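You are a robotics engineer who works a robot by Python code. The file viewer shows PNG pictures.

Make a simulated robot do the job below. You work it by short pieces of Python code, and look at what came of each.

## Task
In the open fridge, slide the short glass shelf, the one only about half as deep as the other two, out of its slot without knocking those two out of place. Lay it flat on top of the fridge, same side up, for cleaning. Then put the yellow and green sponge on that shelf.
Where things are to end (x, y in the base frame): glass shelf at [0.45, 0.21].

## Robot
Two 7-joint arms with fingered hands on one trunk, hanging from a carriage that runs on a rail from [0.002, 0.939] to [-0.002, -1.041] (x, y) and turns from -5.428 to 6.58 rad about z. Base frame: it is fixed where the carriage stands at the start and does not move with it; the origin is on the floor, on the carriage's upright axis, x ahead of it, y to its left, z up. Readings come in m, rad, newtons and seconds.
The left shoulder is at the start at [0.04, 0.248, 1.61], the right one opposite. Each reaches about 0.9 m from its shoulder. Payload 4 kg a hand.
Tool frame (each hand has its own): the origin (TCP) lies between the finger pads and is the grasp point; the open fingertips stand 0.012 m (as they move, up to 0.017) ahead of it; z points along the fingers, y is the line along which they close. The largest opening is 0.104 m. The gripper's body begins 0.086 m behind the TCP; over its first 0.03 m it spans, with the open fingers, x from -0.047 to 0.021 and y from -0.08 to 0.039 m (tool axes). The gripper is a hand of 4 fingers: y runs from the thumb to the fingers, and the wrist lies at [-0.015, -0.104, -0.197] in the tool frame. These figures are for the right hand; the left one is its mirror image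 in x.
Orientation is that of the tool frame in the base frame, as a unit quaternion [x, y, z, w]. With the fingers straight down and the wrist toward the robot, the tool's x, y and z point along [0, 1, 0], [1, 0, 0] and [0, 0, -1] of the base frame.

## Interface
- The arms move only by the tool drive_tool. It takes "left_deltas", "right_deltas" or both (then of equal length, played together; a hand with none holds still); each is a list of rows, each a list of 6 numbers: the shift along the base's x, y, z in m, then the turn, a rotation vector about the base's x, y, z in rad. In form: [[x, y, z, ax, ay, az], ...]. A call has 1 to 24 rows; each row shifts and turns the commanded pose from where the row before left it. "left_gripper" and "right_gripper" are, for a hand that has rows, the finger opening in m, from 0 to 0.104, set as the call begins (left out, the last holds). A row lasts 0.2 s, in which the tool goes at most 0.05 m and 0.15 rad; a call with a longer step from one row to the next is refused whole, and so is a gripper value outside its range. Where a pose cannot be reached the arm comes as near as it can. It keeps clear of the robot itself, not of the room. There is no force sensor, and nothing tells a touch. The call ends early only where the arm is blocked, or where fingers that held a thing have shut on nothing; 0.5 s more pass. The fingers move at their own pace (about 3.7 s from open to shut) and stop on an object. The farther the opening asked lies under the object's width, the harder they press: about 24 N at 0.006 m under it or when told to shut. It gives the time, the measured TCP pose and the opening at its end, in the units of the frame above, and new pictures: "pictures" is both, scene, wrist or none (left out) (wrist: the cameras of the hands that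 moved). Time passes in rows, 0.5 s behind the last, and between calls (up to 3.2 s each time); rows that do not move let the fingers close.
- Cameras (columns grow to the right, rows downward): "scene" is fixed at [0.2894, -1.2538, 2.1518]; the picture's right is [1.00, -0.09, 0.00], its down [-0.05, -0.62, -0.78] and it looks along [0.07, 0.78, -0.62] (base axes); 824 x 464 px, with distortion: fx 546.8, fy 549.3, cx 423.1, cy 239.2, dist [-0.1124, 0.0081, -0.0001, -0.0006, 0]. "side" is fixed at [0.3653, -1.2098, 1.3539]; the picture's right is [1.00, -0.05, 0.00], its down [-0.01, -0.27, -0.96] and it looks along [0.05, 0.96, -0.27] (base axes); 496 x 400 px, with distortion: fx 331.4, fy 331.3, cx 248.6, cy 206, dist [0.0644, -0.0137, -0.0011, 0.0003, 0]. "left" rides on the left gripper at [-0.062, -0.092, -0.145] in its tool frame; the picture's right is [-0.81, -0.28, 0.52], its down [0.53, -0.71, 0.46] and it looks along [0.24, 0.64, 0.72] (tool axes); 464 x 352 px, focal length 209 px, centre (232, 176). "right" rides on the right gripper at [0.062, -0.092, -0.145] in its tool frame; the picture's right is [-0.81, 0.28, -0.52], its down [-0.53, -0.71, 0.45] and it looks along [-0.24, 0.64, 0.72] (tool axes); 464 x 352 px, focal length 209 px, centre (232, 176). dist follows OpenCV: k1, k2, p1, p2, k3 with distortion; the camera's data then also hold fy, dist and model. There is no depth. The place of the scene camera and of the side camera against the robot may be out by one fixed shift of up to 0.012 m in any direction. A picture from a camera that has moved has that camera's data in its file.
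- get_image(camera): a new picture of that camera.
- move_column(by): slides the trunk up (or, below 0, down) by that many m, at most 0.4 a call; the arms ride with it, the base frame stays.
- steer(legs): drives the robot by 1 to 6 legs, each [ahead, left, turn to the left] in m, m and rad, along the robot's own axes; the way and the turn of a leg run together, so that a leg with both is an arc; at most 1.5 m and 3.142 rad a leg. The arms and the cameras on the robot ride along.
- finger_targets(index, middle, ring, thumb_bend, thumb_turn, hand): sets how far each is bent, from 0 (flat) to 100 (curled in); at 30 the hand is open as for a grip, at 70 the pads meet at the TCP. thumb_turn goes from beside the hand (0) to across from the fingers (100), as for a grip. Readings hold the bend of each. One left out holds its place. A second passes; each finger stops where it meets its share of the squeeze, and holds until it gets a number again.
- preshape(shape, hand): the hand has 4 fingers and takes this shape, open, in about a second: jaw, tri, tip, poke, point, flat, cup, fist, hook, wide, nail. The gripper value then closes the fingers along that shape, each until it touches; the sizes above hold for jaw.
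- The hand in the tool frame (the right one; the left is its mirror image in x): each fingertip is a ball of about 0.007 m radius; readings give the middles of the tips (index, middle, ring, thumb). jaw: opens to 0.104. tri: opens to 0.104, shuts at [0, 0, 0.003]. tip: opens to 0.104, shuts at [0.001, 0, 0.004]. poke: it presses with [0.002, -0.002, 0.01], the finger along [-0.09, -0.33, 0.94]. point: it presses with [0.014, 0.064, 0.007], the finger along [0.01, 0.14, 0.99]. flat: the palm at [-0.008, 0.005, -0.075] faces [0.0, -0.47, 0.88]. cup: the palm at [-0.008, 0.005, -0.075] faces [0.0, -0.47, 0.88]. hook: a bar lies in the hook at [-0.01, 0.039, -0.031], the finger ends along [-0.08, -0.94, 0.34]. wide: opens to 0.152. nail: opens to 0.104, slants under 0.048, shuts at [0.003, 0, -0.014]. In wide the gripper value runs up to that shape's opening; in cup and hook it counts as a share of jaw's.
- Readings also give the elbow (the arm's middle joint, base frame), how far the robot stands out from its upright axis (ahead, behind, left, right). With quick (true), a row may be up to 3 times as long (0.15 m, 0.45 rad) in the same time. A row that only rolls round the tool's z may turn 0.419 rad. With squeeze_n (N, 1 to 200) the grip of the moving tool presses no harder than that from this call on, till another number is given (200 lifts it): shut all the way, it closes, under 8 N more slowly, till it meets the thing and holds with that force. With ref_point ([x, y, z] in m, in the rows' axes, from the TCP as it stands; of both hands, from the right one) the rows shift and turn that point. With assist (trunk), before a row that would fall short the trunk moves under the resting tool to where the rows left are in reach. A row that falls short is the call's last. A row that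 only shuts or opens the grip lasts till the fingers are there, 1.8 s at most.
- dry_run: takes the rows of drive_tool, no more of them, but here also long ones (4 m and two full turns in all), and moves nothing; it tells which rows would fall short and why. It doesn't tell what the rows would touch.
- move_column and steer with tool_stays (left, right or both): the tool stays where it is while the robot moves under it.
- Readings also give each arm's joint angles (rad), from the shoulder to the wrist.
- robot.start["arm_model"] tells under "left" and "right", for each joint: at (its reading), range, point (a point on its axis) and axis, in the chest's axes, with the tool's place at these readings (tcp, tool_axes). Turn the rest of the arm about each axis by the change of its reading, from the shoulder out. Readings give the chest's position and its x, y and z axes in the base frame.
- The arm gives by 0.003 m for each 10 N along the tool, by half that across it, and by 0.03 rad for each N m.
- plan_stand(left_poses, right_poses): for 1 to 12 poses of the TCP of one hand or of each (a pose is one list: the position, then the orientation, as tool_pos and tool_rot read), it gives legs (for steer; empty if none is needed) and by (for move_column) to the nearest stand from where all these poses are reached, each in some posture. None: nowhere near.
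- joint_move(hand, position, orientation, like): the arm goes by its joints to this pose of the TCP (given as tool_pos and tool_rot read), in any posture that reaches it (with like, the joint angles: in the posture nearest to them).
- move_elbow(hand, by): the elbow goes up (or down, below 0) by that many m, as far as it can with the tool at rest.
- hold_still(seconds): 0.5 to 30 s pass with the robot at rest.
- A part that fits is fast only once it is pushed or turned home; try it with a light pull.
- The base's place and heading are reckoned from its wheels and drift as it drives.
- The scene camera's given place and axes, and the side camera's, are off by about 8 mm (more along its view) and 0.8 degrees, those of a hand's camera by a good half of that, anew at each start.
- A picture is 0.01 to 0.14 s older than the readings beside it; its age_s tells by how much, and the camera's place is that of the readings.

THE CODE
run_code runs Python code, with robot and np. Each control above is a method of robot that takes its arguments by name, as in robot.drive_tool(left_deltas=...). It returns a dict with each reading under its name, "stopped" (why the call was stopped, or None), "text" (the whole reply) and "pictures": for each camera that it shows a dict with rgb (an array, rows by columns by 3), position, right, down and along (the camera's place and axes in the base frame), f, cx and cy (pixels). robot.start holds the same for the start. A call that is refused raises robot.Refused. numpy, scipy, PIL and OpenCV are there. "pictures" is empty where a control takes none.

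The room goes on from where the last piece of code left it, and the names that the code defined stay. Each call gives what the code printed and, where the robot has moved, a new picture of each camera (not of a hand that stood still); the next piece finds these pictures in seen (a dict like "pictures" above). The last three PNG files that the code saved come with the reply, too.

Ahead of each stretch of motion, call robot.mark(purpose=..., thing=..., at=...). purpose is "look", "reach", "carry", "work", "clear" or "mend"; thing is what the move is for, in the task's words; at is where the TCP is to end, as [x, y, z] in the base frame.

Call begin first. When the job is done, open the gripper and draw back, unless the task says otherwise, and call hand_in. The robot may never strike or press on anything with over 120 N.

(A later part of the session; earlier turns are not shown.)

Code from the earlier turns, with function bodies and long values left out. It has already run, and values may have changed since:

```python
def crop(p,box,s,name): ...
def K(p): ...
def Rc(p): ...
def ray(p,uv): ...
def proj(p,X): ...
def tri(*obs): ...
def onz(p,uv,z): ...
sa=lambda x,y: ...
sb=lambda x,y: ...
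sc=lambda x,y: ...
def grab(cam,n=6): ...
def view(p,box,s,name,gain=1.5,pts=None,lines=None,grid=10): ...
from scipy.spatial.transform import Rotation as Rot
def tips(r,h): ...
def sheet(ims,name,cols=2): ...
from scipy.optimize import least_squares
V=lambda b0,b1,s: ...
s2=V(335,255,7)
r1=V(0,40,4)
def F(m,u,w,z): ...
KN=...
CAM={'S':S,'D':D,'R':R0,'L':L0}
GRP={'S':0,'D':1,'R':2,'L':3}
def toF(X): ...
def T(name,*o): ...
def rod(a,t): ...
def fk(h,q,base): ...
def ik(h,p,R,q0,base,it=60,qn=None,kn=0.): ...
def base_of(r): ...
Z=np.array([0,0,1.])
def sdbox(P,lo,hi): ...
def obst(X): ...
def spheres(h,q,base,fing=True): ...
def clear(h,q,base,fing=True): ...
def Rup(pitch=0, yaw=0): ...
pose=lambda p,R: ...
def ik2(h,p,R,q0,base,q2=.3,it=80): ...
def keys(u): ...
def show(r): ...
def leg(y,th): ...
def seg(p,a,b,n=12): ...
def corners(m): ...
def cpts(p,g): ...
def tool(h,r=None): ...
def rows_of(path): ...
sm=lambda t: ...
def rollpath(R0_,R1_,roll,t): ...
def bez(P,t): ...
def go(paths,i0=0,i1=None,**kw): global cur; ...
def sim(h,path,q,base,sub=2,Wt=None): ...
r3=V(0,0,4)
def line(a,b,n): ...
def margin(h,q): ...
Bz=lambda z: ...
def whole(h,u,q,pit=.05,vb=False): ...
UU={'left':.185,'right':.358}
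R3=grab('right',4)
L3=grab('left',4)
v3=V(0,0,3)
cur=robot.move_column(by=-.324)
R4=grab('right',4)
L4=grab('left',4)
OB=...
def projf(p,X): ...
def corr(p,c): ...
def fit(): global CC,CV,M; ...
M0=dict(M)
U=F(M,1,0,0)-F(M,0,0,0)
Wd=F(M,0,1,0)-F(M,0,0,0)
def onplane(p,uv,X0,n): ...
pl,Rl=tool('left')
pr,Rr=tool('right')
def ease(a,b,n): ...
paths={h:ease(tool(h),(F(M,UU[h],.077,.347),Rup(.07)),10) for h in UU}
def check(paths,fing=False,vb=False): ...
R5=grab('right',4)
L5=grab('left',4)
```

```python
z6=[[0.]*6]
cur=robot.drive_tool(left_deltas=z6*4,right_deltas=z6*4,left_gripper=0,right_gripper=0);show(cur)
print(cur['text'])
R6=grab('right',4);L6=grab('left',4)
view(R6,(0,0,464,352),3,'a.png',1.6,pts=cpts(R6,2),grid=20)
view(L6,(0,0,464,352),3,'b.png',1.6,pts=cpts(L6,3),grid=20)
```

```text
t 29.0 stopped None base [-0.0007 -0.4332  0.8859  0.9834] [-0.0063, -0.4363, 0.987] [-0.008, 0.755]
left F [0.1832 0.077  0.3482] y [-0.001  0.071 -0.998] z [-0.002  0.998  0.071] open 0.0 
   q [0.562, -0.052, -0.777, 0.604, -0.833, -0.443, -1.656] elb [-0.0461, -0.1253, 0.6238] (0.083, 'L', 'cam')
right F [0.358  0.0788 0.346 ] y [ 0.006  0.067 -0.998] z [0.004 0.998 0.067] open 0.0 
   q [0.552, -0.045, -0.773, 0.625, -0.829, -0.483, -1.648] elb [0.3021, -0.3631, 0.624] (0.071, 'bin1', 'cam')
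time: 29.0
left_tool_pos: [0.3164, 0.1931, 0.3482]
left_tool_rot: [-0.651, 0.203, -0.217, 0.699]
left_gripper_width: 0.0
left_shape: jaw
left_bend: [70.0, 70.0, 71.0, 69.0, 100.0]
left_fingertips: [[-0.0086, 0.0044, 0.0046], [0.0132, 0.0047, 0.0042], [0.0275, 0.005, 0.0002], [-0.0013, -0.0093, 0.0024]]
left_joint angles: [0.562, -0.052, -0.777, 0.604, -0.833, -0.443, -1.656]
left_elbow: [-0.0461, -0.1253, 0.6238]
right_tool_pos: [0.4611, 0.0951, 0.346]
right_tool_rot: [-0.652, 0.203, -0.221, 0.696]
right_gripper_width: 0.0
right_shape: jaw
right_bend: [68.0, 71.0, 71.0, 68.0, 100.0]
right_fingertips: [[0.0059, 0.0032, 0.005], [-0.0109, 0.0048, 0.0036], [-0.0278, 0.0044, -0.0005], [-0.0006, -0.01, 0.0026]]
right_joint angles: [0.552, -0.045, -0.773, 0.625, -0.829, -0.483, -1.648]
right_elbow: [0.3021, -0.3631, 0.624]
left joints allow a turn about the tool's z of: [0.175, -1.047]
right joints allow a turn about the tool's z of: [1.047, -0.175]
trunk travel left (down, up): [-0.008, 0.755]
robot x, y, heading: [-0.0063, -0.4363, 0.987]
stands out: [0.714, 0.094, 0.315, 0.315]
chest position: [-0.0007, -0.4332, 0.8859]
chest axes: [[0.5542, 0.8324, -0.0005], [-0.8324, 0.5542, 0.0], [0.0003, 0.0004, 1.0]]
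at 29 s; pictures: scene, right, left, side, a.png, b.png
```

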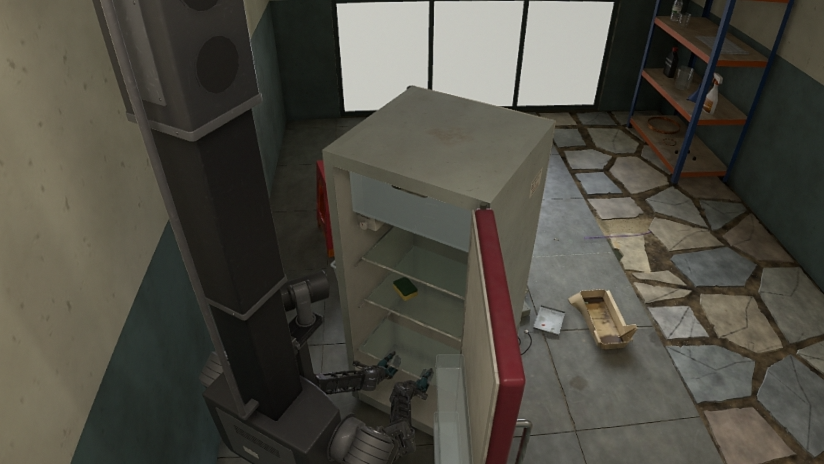

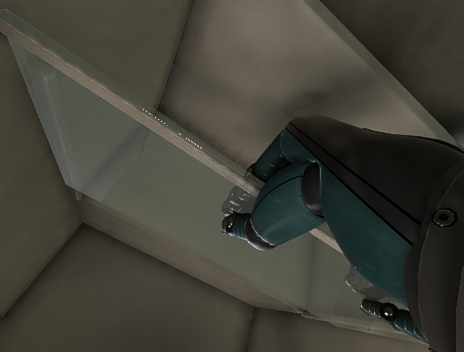

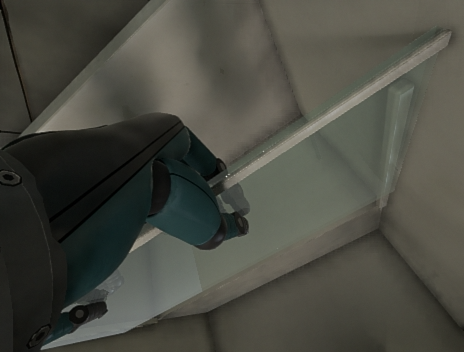

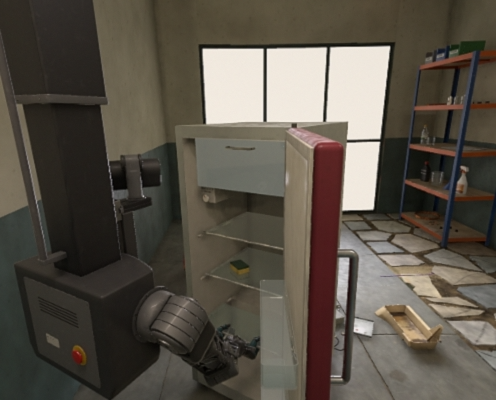

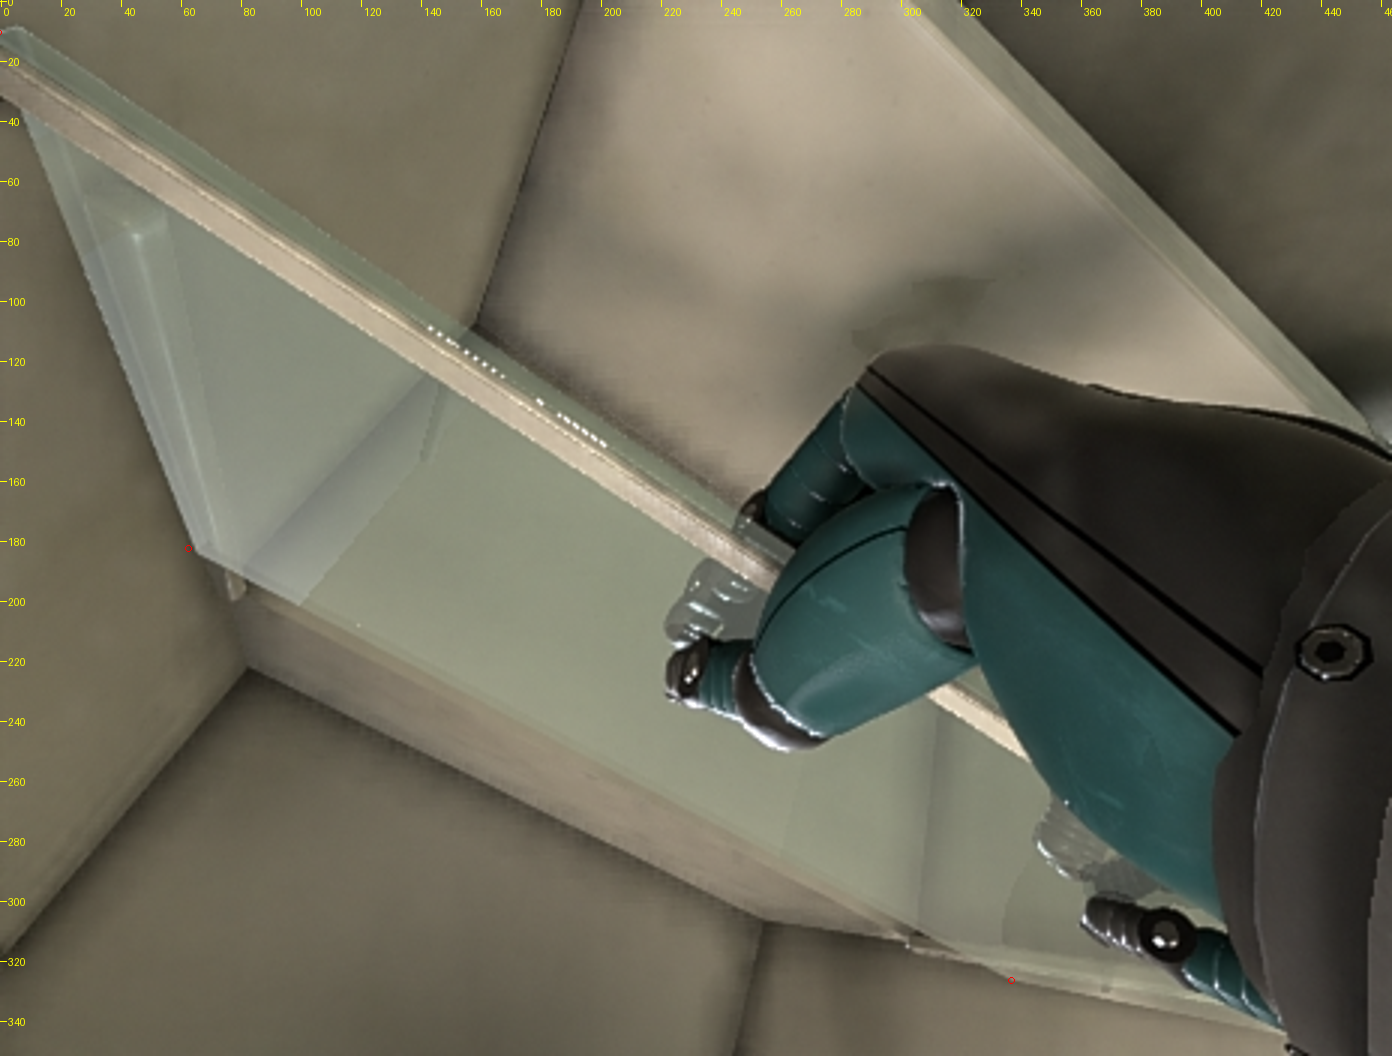

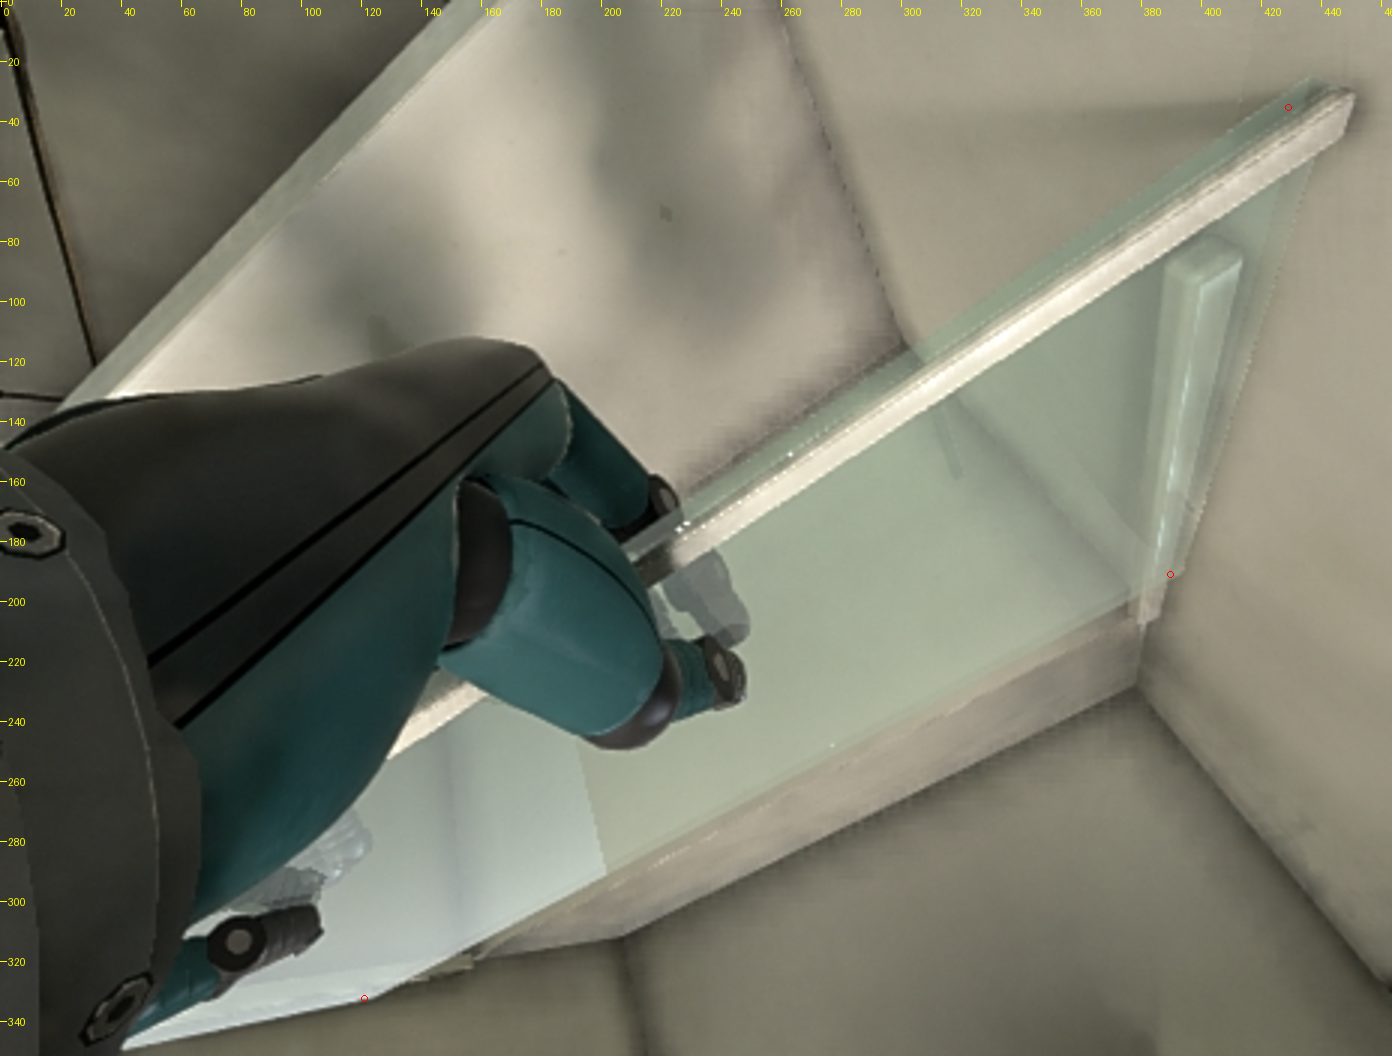

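```python
robot.mark(purpose='work',thing='short glass shelf',at=[float(v) for v in F(M,UU['right'],-.18,.355)])
def both(ds,rots=None):
    out={}
    for h in UU:
        p,R=tool(h);out[h]=[(p+d,R if rots is None else rod(U,rots[i])@R) for i,d in enumerate(ds)]
    return out
dF=lambda u,w,z:U*u+Wd*w+Z*z
paths=both([dF(0,-.10,.008)*t for t in sm(np.linspace(0,1,11))]);check(paths);go(paths)
print(cur['left_fingertips'],cur['right_fingertips'])
R7=grab('right',4);L7=grab('left',4)
view(R7,(0,0,464,352),3,'a.png',1.6,pts=cpts(R7,2),grid=20)
view(L7,(0,0,464,352),3,'b.png',1.6,pts=cpts(L7,3),grid=20)
```

```text
left 10 step 0.015 0.0 (0.083, 'L', 'cam') margin 0.35 [ 0.23  0.15 -0.8   1.22 -0.72 -0.67 -1.84]
right 10 step 0.015 0.0 (0.042, 'bin1', 'cam') margin 0.36 [ 0.23  0.14 -0.8   1.21 -0.74 -0.7  -1.82]
t 31.4 stopped None base [-0.0007 -0.4331  0.886   0.9834] [-0.0063, -0.4363, 0.987] [-0.008, 0.755]
left F [ 0.183  -0.0231  0.3542] y [-0.004  0.068 -0.998] z [0.001 0.998 0.068] open 0.0 
   q [0.276, 0.183, -0.878, 1.201, -0.693, -0.696, -1.785] elb [-0.1562, -0.1533, 0.5798] (0.129, 'L', 'f')
right F [ 0.3573 -0.0225  0.3546] y [ 0.003  0.066 -0.998] z [0.    0.998 0.066] open 0.0 
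   q [0.234, 0.148, -0.803, 1.206, -0.733, -0.703, -1.813] elb [0.3021, -0.4722, 0.5758] (0.047, 'bin1', 'cam')
[[-0.0071, 0.0036, 0.0042], [0.0141, 0.0039, 0.0038], [0.0268, 0.0054, 0.0004], [-0.0008, -0.0103, 0.0026]] [[0.0059, 0.0032, 0.005], [-0.0109, 0.0048, 0.0036], [-0.0269, 0.0054, 0.0017], [-0.0006, -0.01, 0.0026]]
at 31 s; pictures: scene, right, left, side, a.png, b.png
```

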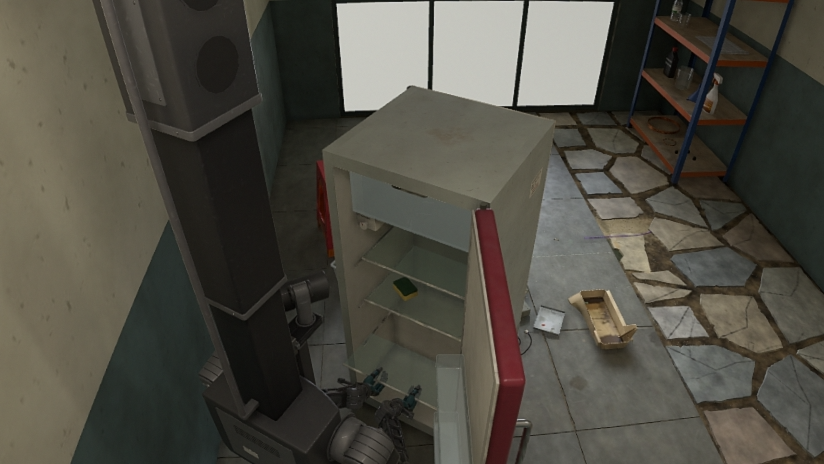

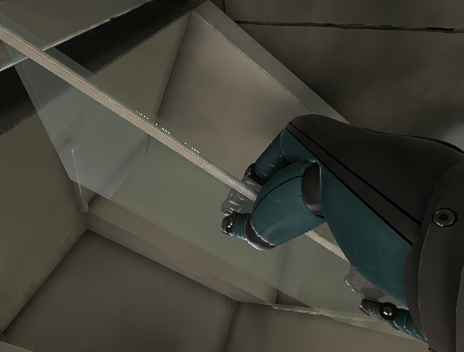

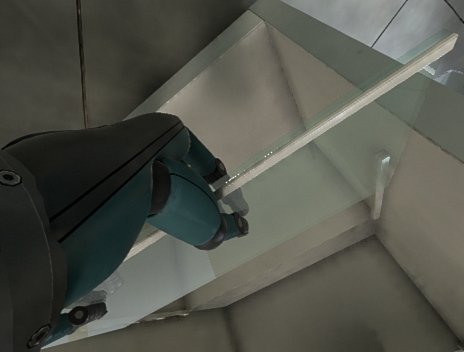

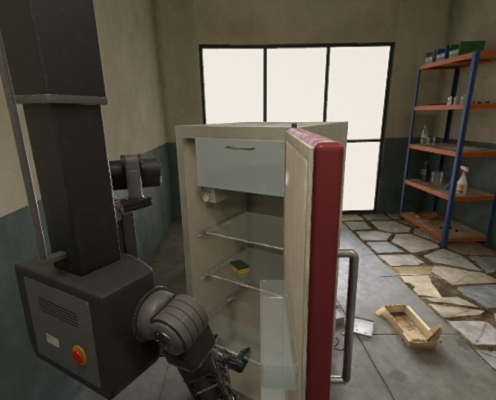

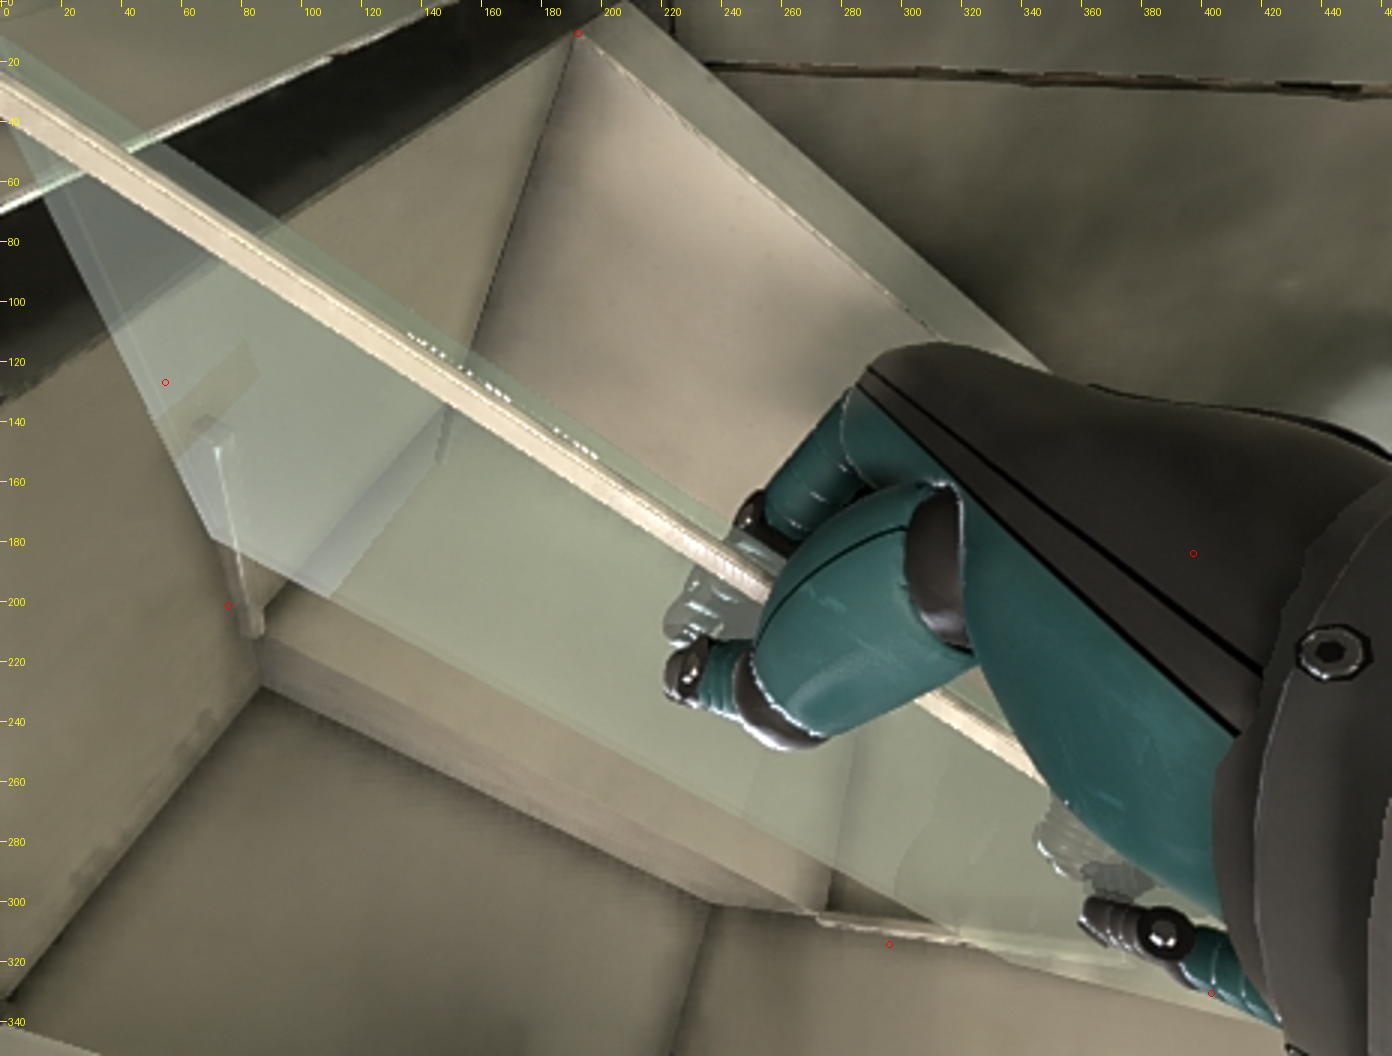

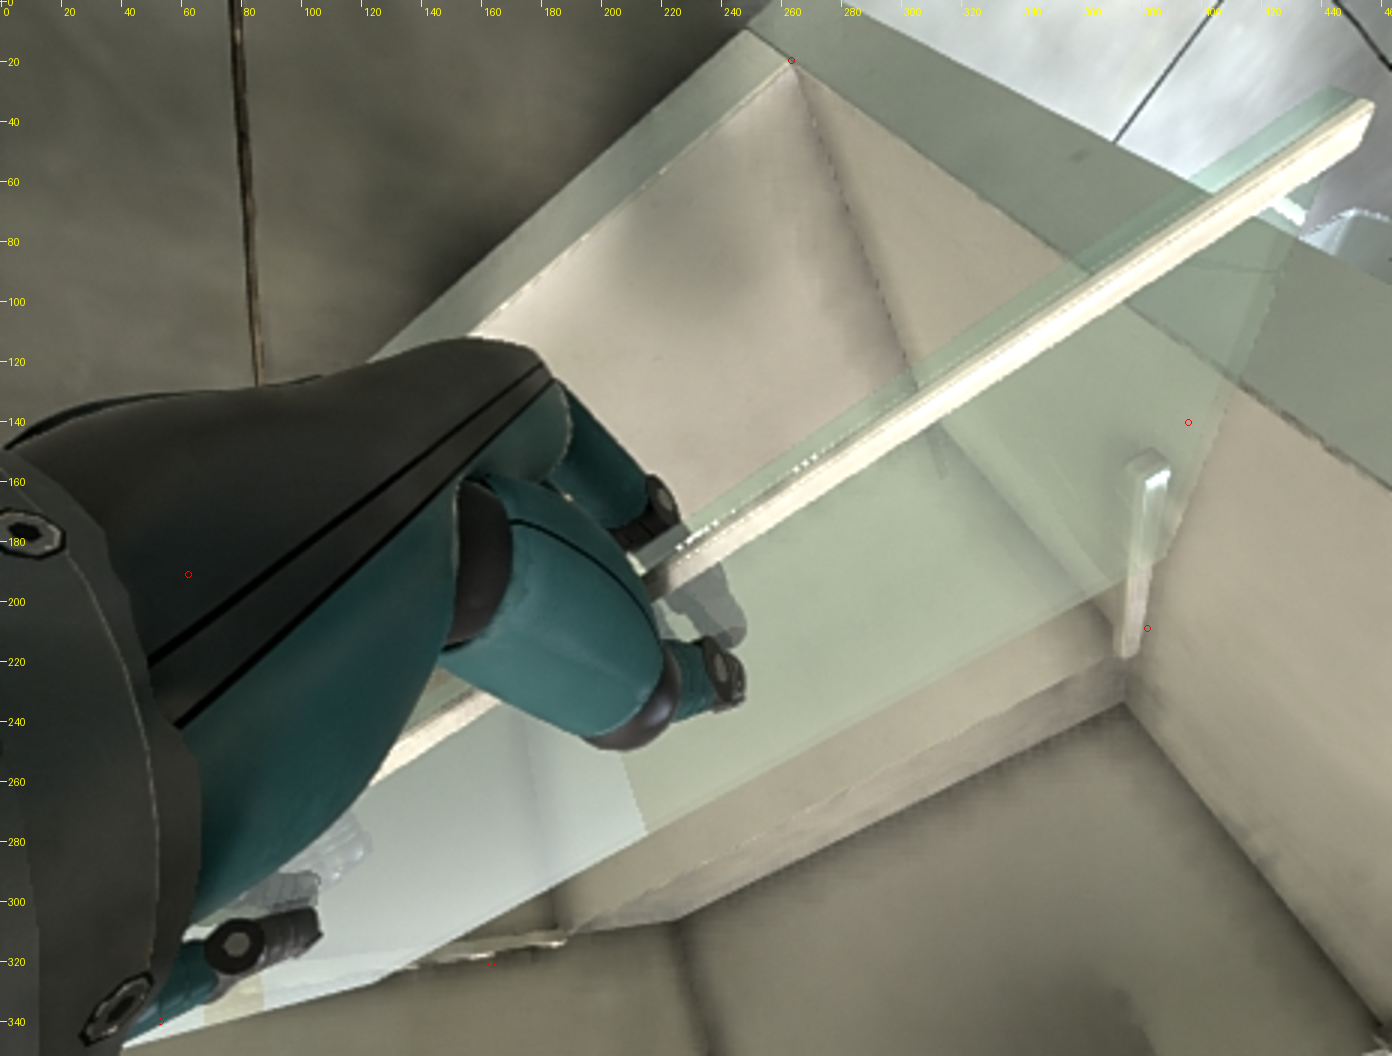

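```python
SW=.2425;SD=.212
def cam(p,g): return corr(p,CC[g])
def shelf(obs,x0=None,pr=True):
    # obs: (cam,uv,(a,b,c),free axis)
    p=toF(tool('right')[0]);x0=np.array([p[0]-.078,p[1]-.057,p[2]+.004,0,0,0]) if x0 is None else np.array(x0,float)
    def X(x,f): return F(M,*(x[:3]+Rot.from_rotvec(x[3:]).apply(f)))
    def res(x):
        r=[]
        for c,uv,f,ax in obs:
            f=np.array(f,float);a=projf(c,X(x,f))
            if ax is None: r+=list(a-uv)
            else:
                g=f.copy();g[ax]+=.02;b=projf(c,X(x,g));t=(b-a)/np.linalg.norm(b-a);r.append(t[0]*(uv[1]-a[1])-t[1]*(uv[0]-a[0]))
        return np.r_[r,(x-x0)*.5]
    o=least_squares(res,x0,x_scale=.01);x=o.x
    if pr:
        pr_,Rr=tool('right')
        print('front mid',x[:3],'pitch,roll,yaw',x[3:],'back',toF(X(x,[0,SD,0])),'centre',X(x,[0,SD/2,0]),'front in R tool',Rr.T@(X(x,[.078,0,0])-pr_),'rms',np.sqrt(np.mean(o.fun[:-6]**2)).round(2))
    return x
def sobs(R,L,BR,tr1,tr2,BL,BRl,FL,tl):
    r,l=cam(R,2),cam(L,3)
    return [(r,v3(*BR),(SW,SD,0),None),(r,v3(*tr1),(.2,.005,.001),0),(r,v3(*tr2),(.05,.005,.001),0),(l,v3(*BL),(-SW,SD,0),None),(l,v3(*BRl),(SW,SD,0),None),(l,v3(*FL),(-SW-.004,.005,.001),None),(l,v3(*tl),(-.08,.005,.001),0)]
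shelf(sobs(R5,L5,(189,548),(200,180),(985,716),(1176,580),(368,1000),(1337,107),(420,708)))
shelf(sobs(R6,L6,(194,551),(200,204),(985,715),(1180,578),(372,1000),(1349,114),(420,716)))
shelf(sobs(R7,L7,(211,536),(200,222),(985,727),(1166,557),(370,985),(1367,125),(420,739)))
pl,Rl=tool('left')
for uv in[v3(1106,917),v3(1166,935),v3(1265,995)]: print(Rl.T@(onplane(cam(R7,2),uv,pl,Rl[:,0])-pl))
ts=sm(np.linspace(0,1,9));paths=both([dF(0,-.03,-.004)*t for t in ts],.2*ts);check(paths,vb=True)
```

```text
front mid [0.2787 0.0226 0.3496] pitch,roll,yaw [ 0.0032 -0.0001 -0.007 ] back [0.2802 0.2345 0.3502] centre [0.4249 0.1807 0.3499] front in R tool [-0.0006  0.008   0.0441] rms 0.79
front mid [0.2793 0.0237 0.3524] pitch,roll,yaw [-0.0071  0.0046  0.0017] back [0.279  0.2357 0.3509] centre [0.4252 0.1818 0.3517] front in R tool [-0.      0.0056  0.0461] rms 0.86
front mid [ 0.2785 -0.0752  0.3636] pitch,roll,yaw [-0.0673 -0.0029 -0.0029] back [0.2791 0.1364 0.3494] centre [0.3686 0.1006 0.3565] front in R tool [-0.0008 -0.0127 -0.0521] rms 0.86
[ 0.     -0.0107  0.0045]
[ 0.     -0.0158 -0.014 ]
[ 0.     -0.03   -0.0372]
left 8 step 0.006 0.037 (0.163, 'L', 'palm') margin 0.58 [ 0.2   0.18 -0.92  1.14 -1.19 -0.7  -1.34]
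    [ 0.183 -0.023  0.354] [ 0.28  0.18 -0.88  1.2  -0.69 -0.7  -1.78] (0.163, 'L', 'palm')
    [ 0.183 -0.024  0.354] [ 0.26  0.19 -0.88  1.21 -0.72 -0.7  -1.77] (0.165, 'L', 'palm')
    [ 0.183 -0.028  0.354] [ 0.25  0.19 -0.88  1.21 -0.77 -0.69 -1.72] (0.167, 'L', 'palm')
    [ 0.183 -0.033  0.353] [ 0.24  0.18 -0.88  1.2  -0.85 -0.68 -1.66] (0.169, 'L', 'palm')
    [ 0.183 -0.038  0.352] [ 0.22  0.18 -0.88  1.19 -0.95 -0.68 -1.58] (0.172, 'L', 'palm')
    [ 0.183 -0.044  0.351] [ 0.21  0.18 -0.89  1.17 -1.04 -0.68 -1.49] (0.175, 'L', 'palm')
    [ 0.183 -0.048  0.351] [ 0.21  0.18 -0.9   1.16 -1.12 -0.68 -1.42] (0.178, 'L', 'palm')
    [ 0.183 -0.052  0.35 ] [ 0.2   0.18 -0.91  1.14 -1.17 -0.69 -1.36] (0.179, 'L', 'palm')
    [ 0.183 -0.053  0.35 ] [ 0.2   0.18 -0.92  1.14 -1.19 -0.7  -1.34] (0.18, 'L', 'palm')
right 8 step 0.006 0.037 (0.047, 'bin1', 'cam') margin 0.55 [ 0.17  0.15 -0.86  1.14 -1.22 -0.7  -1.37]
    [ 0.357 -0.023  0.355] [ 0.23  0.15 -0.8   1.21 -0.73 -0.7  -1.81] (0.047, 'bin1', 'cam')
    [ 0.357 -0.024  0.354] [ 0.22  0.15 -0.81  1.21 -0.75 -0.7  -1.8 ] (0.05, 'bin1', 'cam')
    [ 0.357 -0.027  0.354] [ 0.21  0.15 -0.81  1.21 -0.81 -0.69 -1.75] (0.053, 'bin1', 'cam')
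    [ 0.357 -0.032  0.353] [ 0.2   0.15 -0.81  1.2  -0.89 -0.69 -1.69] (0.056, 'bin1', 'cam')
    [ 0.357 -0.038  0.353] [ 0.19  0.15 -0.82  1.19 -0.98 -0.68 -1.6 ] (0.06, 'bin1', 'cam')
    [ 0.357 -0.043  0.352] [ 0.18  0.15 -0.83  1.17 -1.07 -0.68 -1.52] (0.064, 'bin1', 'cam')
    [ 0.357 -0.048  0.351] [ 0.17  0.15 -0.84  1.16 -1.15 -0.69 -1.44] (0.068, 'bin1', 'cam')
    [ 0.357 -0.051  0.351] [ 0.17  0.15 -0.85  1.15 -1.2  -0.7  -1.39] (0.07, 'bin1', 'cam')
    [ 0.357 -0.053  0.351] [ 0.17  0.15 -0.86  1.14 -1.22 -0.7  -1.37] (0.071, 'bin1', 'cam')
at 31 s; pictures: none, as the robot has not moved
```

```python
ts=sm(np.linspace(0,1,10));paths=both([dF(0,-.025,-.002)*t for t in ts],.26*ts);check(paths);go(paths)
print(cur['left_fingertips'],cur['right_fingertips'])
R8=grab('right',4);L8=grab('left',4)
view(R8,(0,0,464,352),3,'a.png',1.6,grid=20)
view(L8,(0,0,464,352),3,'b.png',1.6,grid=20)
```

```text
left 9 step 0.004 0.043 (0.163, 'L', 'palm') margin 0.57 [ 0.23  0.17 -0.95  1.07 -1.31 -0.72 -1.21]
right 9 step 0.004 0.043 (0.047, 'bin1', 'cam') margin 0.54 [ 0.2   0.14 -0.89  1.07 -1.34 -0.72 -1.23]
t 33.6 stopped None base [-0.0008 -0.4334  0.886   0.9834] [-0.0063, -0.4363, 0.987] [-0.008, 0.755]
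left F [ 0.1824 -0.0466  0.3505] y [-0.003  0.319 -0.948] z [0.    0.948 0.319] open 0.0 
   q [0.237, 0.159, -0.946, 1.054, -1.309, -0.71, -1.206] elb [-0.1539, -0.168, 0.5759] (0.13, 'L', 'f')
right F [ 0.3589 -0.0471  0.3526] y [ 0.003  0.321 -0.947] z [-0.005  0.947  0.321] open 0.0 
   q [0.206, 0.136, -0.888, 1.061, -1.344, -0.714, -1.223] elb [0.2936, -0.4766, 0.572] (0.067, 'bin1', 'cam')
[[-0.0071, 0.0036, 0.0042], [0.0128, 0.004, 0.0036], [0.0277, 0.004, 0.0003], [-0.0008, -0.0103, 0.0026]] [[0.0059, 0.0032, 0.005], [-0.0109, 0.0048, 0.0036], [-0.0269, 0.0047, 0.0003], [-0.0006, -0.01, 0.0026]]
at 34 s; pictures: scene, right, left, side, a.png, b.png
```

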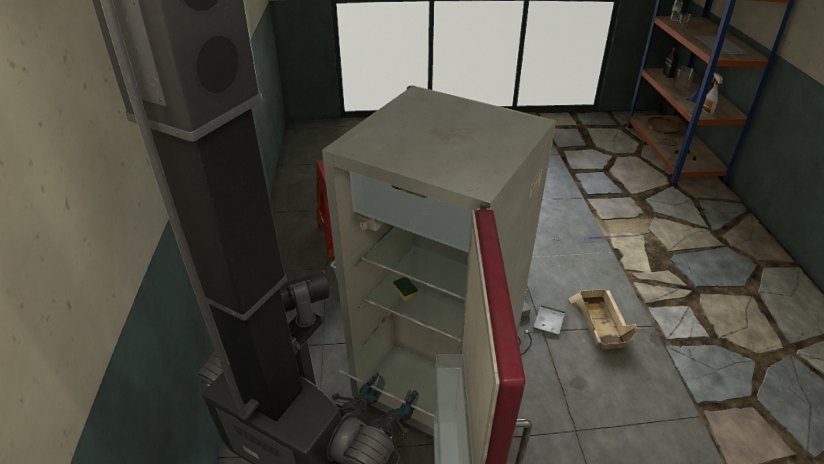

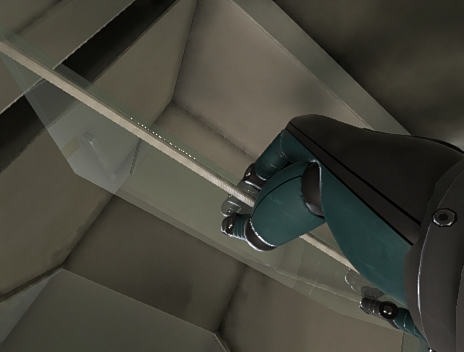

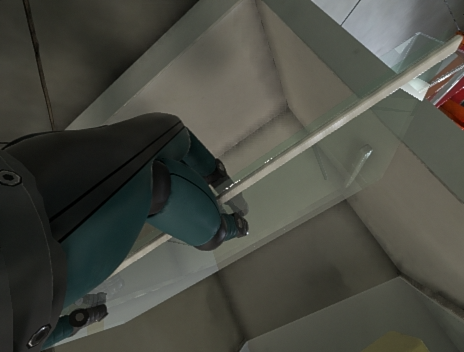

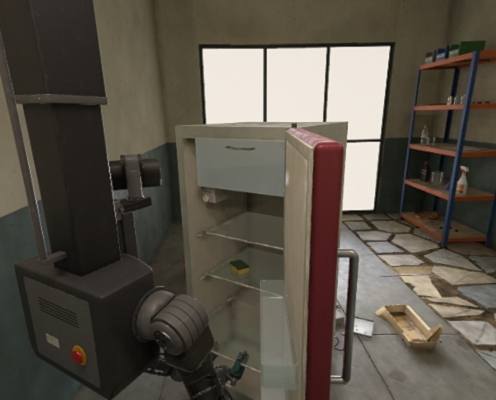

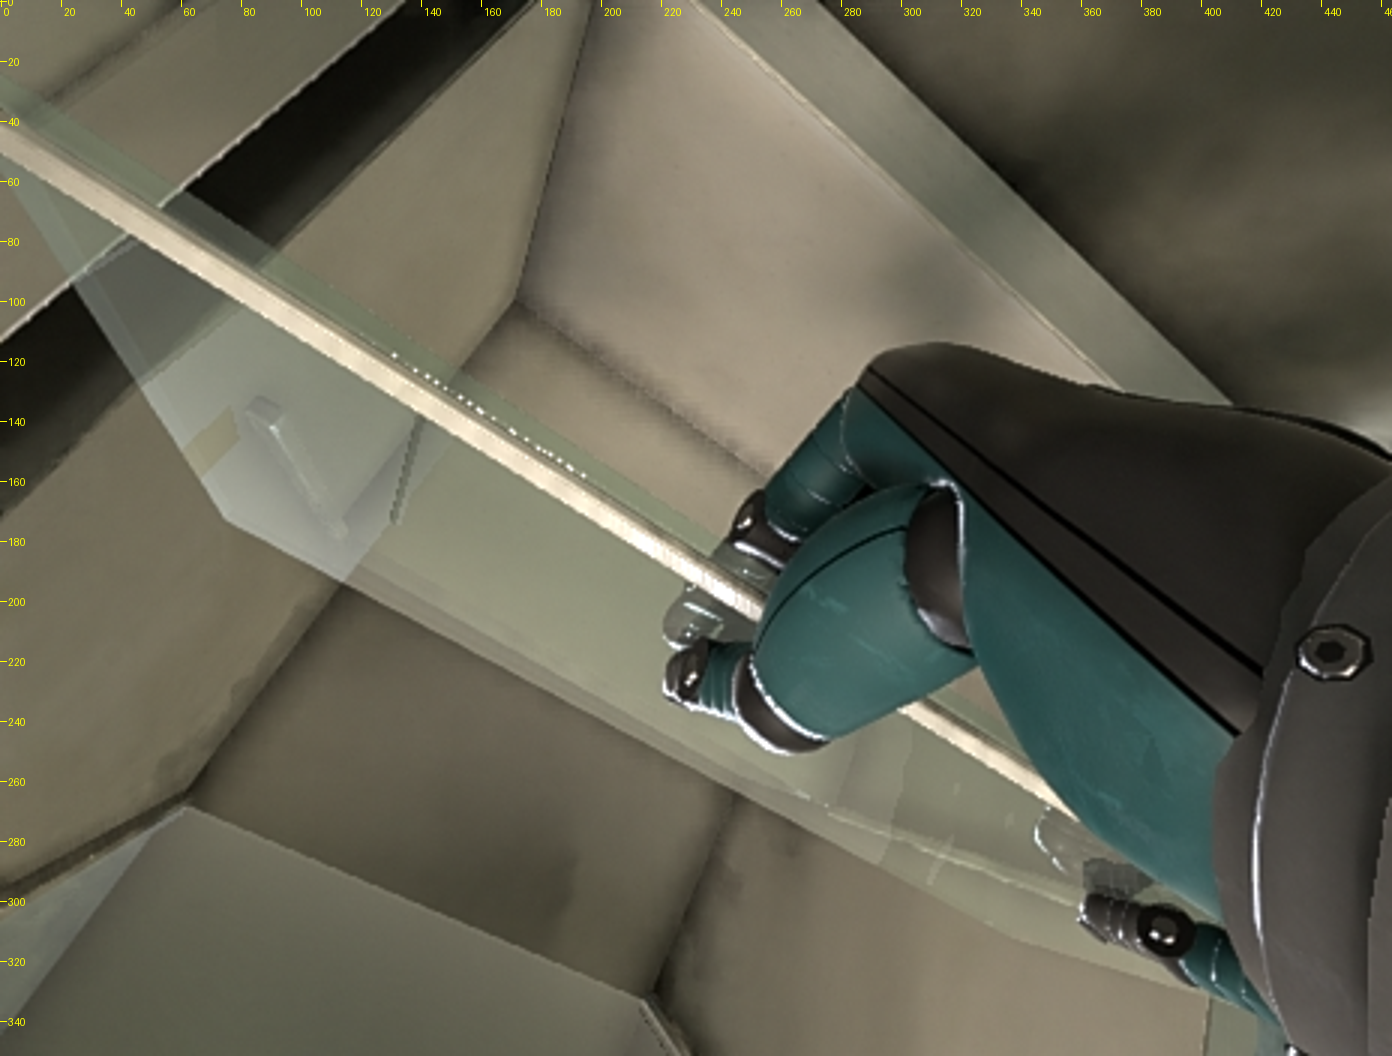

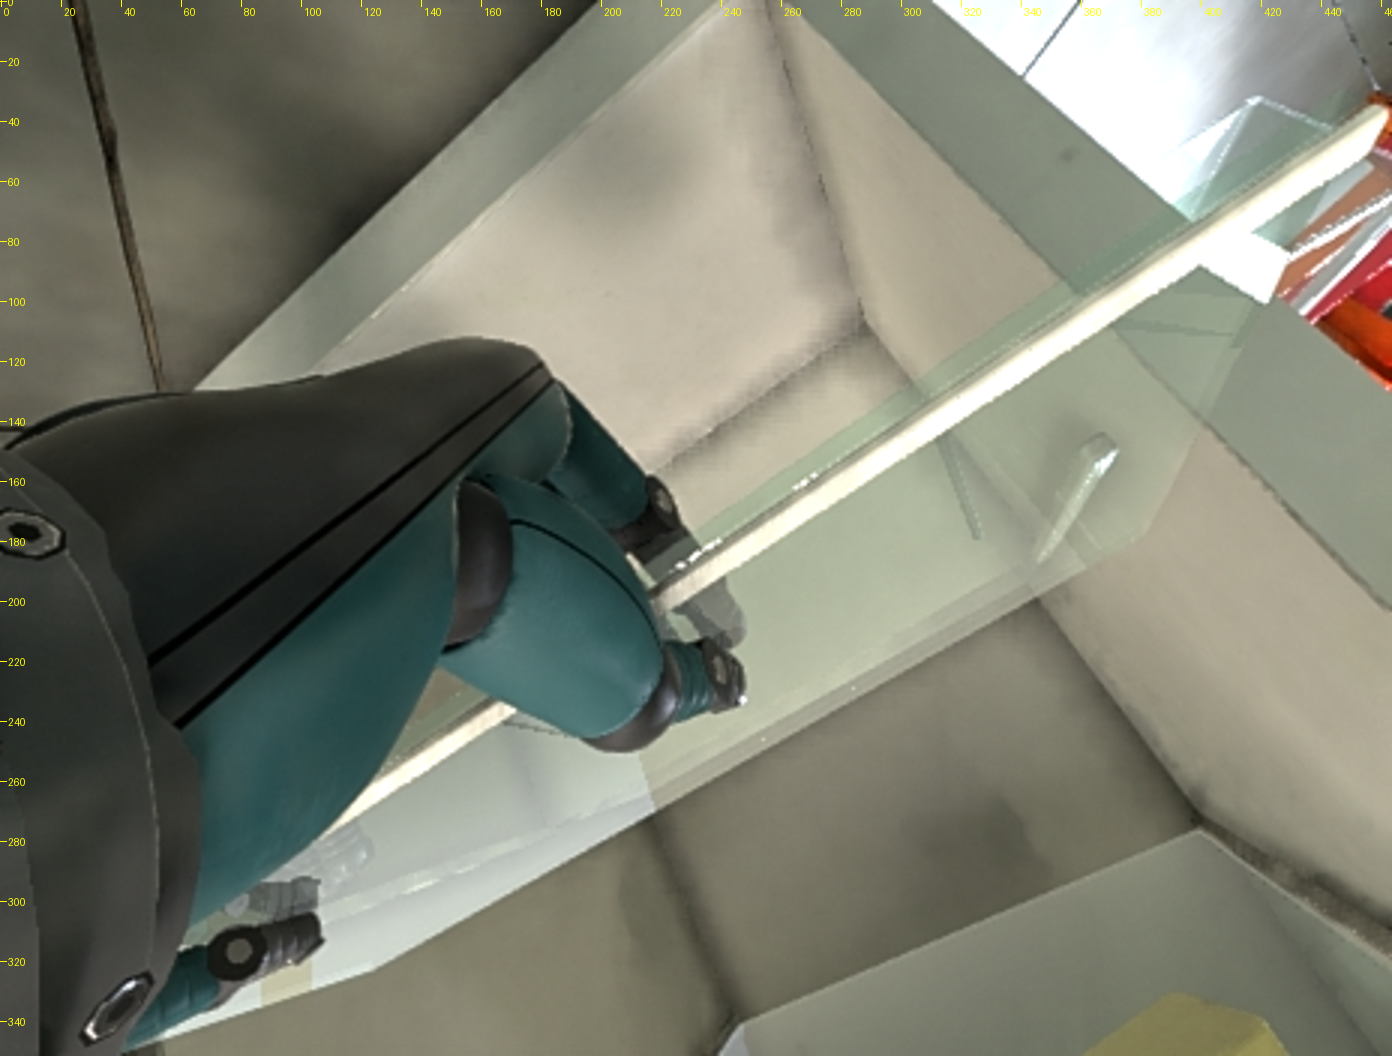

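```python
x8=shelf(sobs(R8,L8,(225,519),(200,262),(985,757),(1140,535),(372,970),(1388,130),(420,765)))
def sh_in_tool(x):
    g=np.array([[a,b,0] for a in np.linspace(-SW,SW,25) for b in(0,SD)]+[[a,b,0] for a in(-SW,SW) for b in np.linspace(0,SD,15)])
    X=np.array([F(M,*(x[:3]+Rot.from_rotvec(x[3:]).apply(f))) for f in g]);p,R=tool('right');return (X-p)@R
ST=sh_in_tool(x8)
def shclear(pa):
    for p,R in pa:
        X=p+ST@R.T;o=obst(X);print(toF(p).round(3),{k:round(float(v.min()),3) for k,v in o.items() if v.min()<.06})
T('lower bin bottom',(CV['S'],s2(693,1172)),(CV['R'],r1(655,1060)))
print(onplane(CV['S'],s2(700,1172),np.array([.4446,-.16,.4]),np.array([0,1.,0])))
t=sm(np.linspace(0,1,17))
paths=both([dF(-.075*sm((k-.8)/.2),-.17*k,-.008*sm((k-.3)/.4)) for k in t],-.03*sm((t-.3)/.4));check(paths);shclear(paths['right'])
```

```text
front mid [ 0.2763 -0.0999  0.3519] pitch,roll,yaw [ 0.1123 -0.0123 -0.0078] back [0.2778 0.1108 0.3756] centre [0.3528 0.0809 0.3638] front in R tool [-0.0048 -0.0174 -0.0506] rms 0.1
lower bin bottom [ 0.4382 -0.1613  0.3863] F [ 0.485  -0.1451  0.3863] [0.0063, 0.0063]
[ 0.4483 -0.16    0.3843]
left 16 step 0.034 0.01 (0.063, 'wall', 'up') margin 0.56 [-0.14  0.51 -0.98  1.53 -1.37 -0.86 -1.16]
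right 16 step 0.034 0.01 (0.067, 'bin1', 'cam') margin 0.51 [-0.1   0.11 -1.01  1.29 -1.46 -0.96 -1.29]
[ 0.359 -0.047  0.353] {'L': -0.005, 'R': -0.0, 'door': 0.003, 'bin1': 0.03}
[ 0.359 -0.049  0.353] {'L': -0.005, 'R': -0.0, 'door': 0.004, 'bin1': 0.029}
[ 0.359 -0.054  0.353] {'L': -0.005, 'R': -0.0, 'door': 0.005, 'bin1': 0.027}
[ 0.359 -0.063  0.353] {'L': -0.005, 'R': -0.0, 'door': 0.003, 'bin1': 0.025}
[ 0.359 -0.074  0.353] {'L': -0.005, 'R': -0.0, 'door': 0.002, 'bin1': 0.024}
[ 0.359 -0.087  0.353] {'L': -0.005, 'R': -0.0, 'door': 0.003, 'bin1': 0.023}
[ 0.359 -0.101  0.353] {'L': -0.005, 'R': -0.0, 'door': 0.004, 'bin1': 0.022}
[ 0.359 -0.116  0.351] {'L': -0.005, 'R': -0.0, 'door': 0.003, 'bin1': 0.022}
[ 0.359 -0.132  0.349] {'L': -0.005, 'R': -0.0, 'door': 0.003, 'bin1': 0.022}
[ 0.359 -0.148  0.346] {'L': -0.005, 'R': -0.0, 'door': 0.002, 'bin1': 0.024}
[ 0.359 -0.163  0.345] {'L': 0.003, 'R': 0.007, 'door': 0.002, 'bin1': 0.024}
[ 0.359 -0.178  0.345] {'L': 0.017, 'R': 0.021, 'door': 0.002, 'bin1': 0.023}
[ 0.35  -0.191  0.345] {'L': 0.03, 'R': 0.035, 'door': 0.011, 'bin1': 0.022}
[ 0.317 -0.201  0.345] {'L': 0.041, 'door': 0.043, 'bin1': 0.023}
[ 0.293 -0.21   0.345] {'L': 0.05, 'bin1': 0.039}
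[ 0.285 -0.215  0.345] {'L': 0.055, 'bin1': 0.045}
[ 0.284 -0.217  0.345] {'L': 0.057, 'bin1': 0.046}
at 34 s; pictures: none, as the robot has not moved
```

```python
def vline(*obs):
    A=[];b=[]
    for p,uv in obs:
        o,v=ray(p,uv);n=np.array([-v[1],v[0]]);n/=np.linalg.norm(n);A.append(n);b.append(n@o[:2])
    x=np.linalg.lstsq(np.array(A),np.array(b),rcond=None)[0];return toF(np.r_[x,0]),np.array(A)@x-b
print('door edge',vline((CV['R4'],v3(135,353)),(cam(R7,2),v3(200,114)),(cam(R8,2),v3(175,192)),(CV['R2'],r3(470,995)),(CV['R'],r1(800,812))))
t=sm(np.linspace(0,1,13))
ds=[dF(.001*k,-.135*k,-.005*sm((k-.4)/.5)) for k in np.linspace(0,1,11)**1.3];ro=list(-.04*sm((np.linspace(0,1,11)-.4)/.6))
e=ds[-1]
for k in np.sin(np.linspace(0,np.pi/2,9))[1:]: ds.append(e+bez([dF(0,0,0),dF(0,-.022,0),dF(-.075,-.015,0)],k));ro.append(-.04)
paths=both(ds,ro);check(paths);shclear(paths['right'][9:])
go(paths)
R9=grab('right',4);L9=grab('left',4)
view(R9,(0,0,464,352),3,'a.png',1.6,grid=20)
view(L9,(0,0,464,352),3,'b.png',1.6,grid=20)
```

```text
door edge (array([ 0.5282, -0.042 ,  0.    ]), array([-0.    ,  0.0004, -0.0001, -0.0002, -0.0001]))
left 18 step 0.017 0.01 (0.071, 'wall', 'up') margin 0.56 [-0.11  0.5  -0.96  1.52 -1.32 -0.83 -1.2 ]
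right 18 step 0.017 0.01 (0.067, 'bin1', 'cam') margin 0.5 [-0.07  0.1  -0.99  1.28 -1.42 -0.93 -1.32]
[ 0.36  -0.165  0.348] {'L': 0.004, 'R': 0.008, 'door': 0.0, 'bin1': 0.021}
[ 0.36  -0.182  0.348] {'L': 0.022, 'R': 0.025, 'door': 0.001, 'bin1': 0.02}
[ 0.357 -0.19   0.348] {'L': 0.029, 'R': 0.033, 'door': 0.006, 'bin1': 0.019}
[ 0.349 -0.195  0.348] {'L': 0.034, 'R': 0.039, 'door': 0.011, 'bin1': 0.019}
[ 0.337 -0.198  0.348] {'L': 0.037, 'R': 0.046, 'door': 0.023, 'bin1': 0.019}
[ 0.322 -0.199  0.348] {'L': 0.038, 'R': 0.055, 'door': 0.037, 'bin1': 0.021}
[ 0.308 -0.199  0.348] {'L': 0.038, 'door': 0.052, 'bin1': 0.027}
[ 0.296 -0.198  0.348] {'L': 0.038, 'bin1': 0.036}
[ 0.288 -0.197  0.348] {'L': 0.037, 'bin1': 0.043}
[ 0.285 -0.197  0.348] {'L': 0.037, 'bin1': 0.045}
t 37.6 stopped None base [-0.0006 -0.4334  0.886   0.9834] [0.0017, -0.436, 0.985] [-0.008, 0.755]
left F [ 0.1083 -0.1978  0.347 ] y [-0.001  0.284 -0.959] z [0.001 0.959 0.284] open 0.0 
   q [-0.112, 0.494, -0.951, 1.525, -1.33, -0.827, -1.199] elb [-0.303, -0.2046, 0.5876] (0.072, 'wall', 'up')
right F [ 0.2846 -0.1966  0.3478] y [ 0.002  0.285 -0.959] z [-0.002  0.959  0.285] open 0.0 
   q [-0.065, 0.098, -0.99, 1.276, -1.421, -0.934, -1.316] elb [0.2293, -0.5455, 0.5593] (0.121, 'bin2', 'up')
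at 38 s; pictures: scene, right, left, side, a.png, b.png
```

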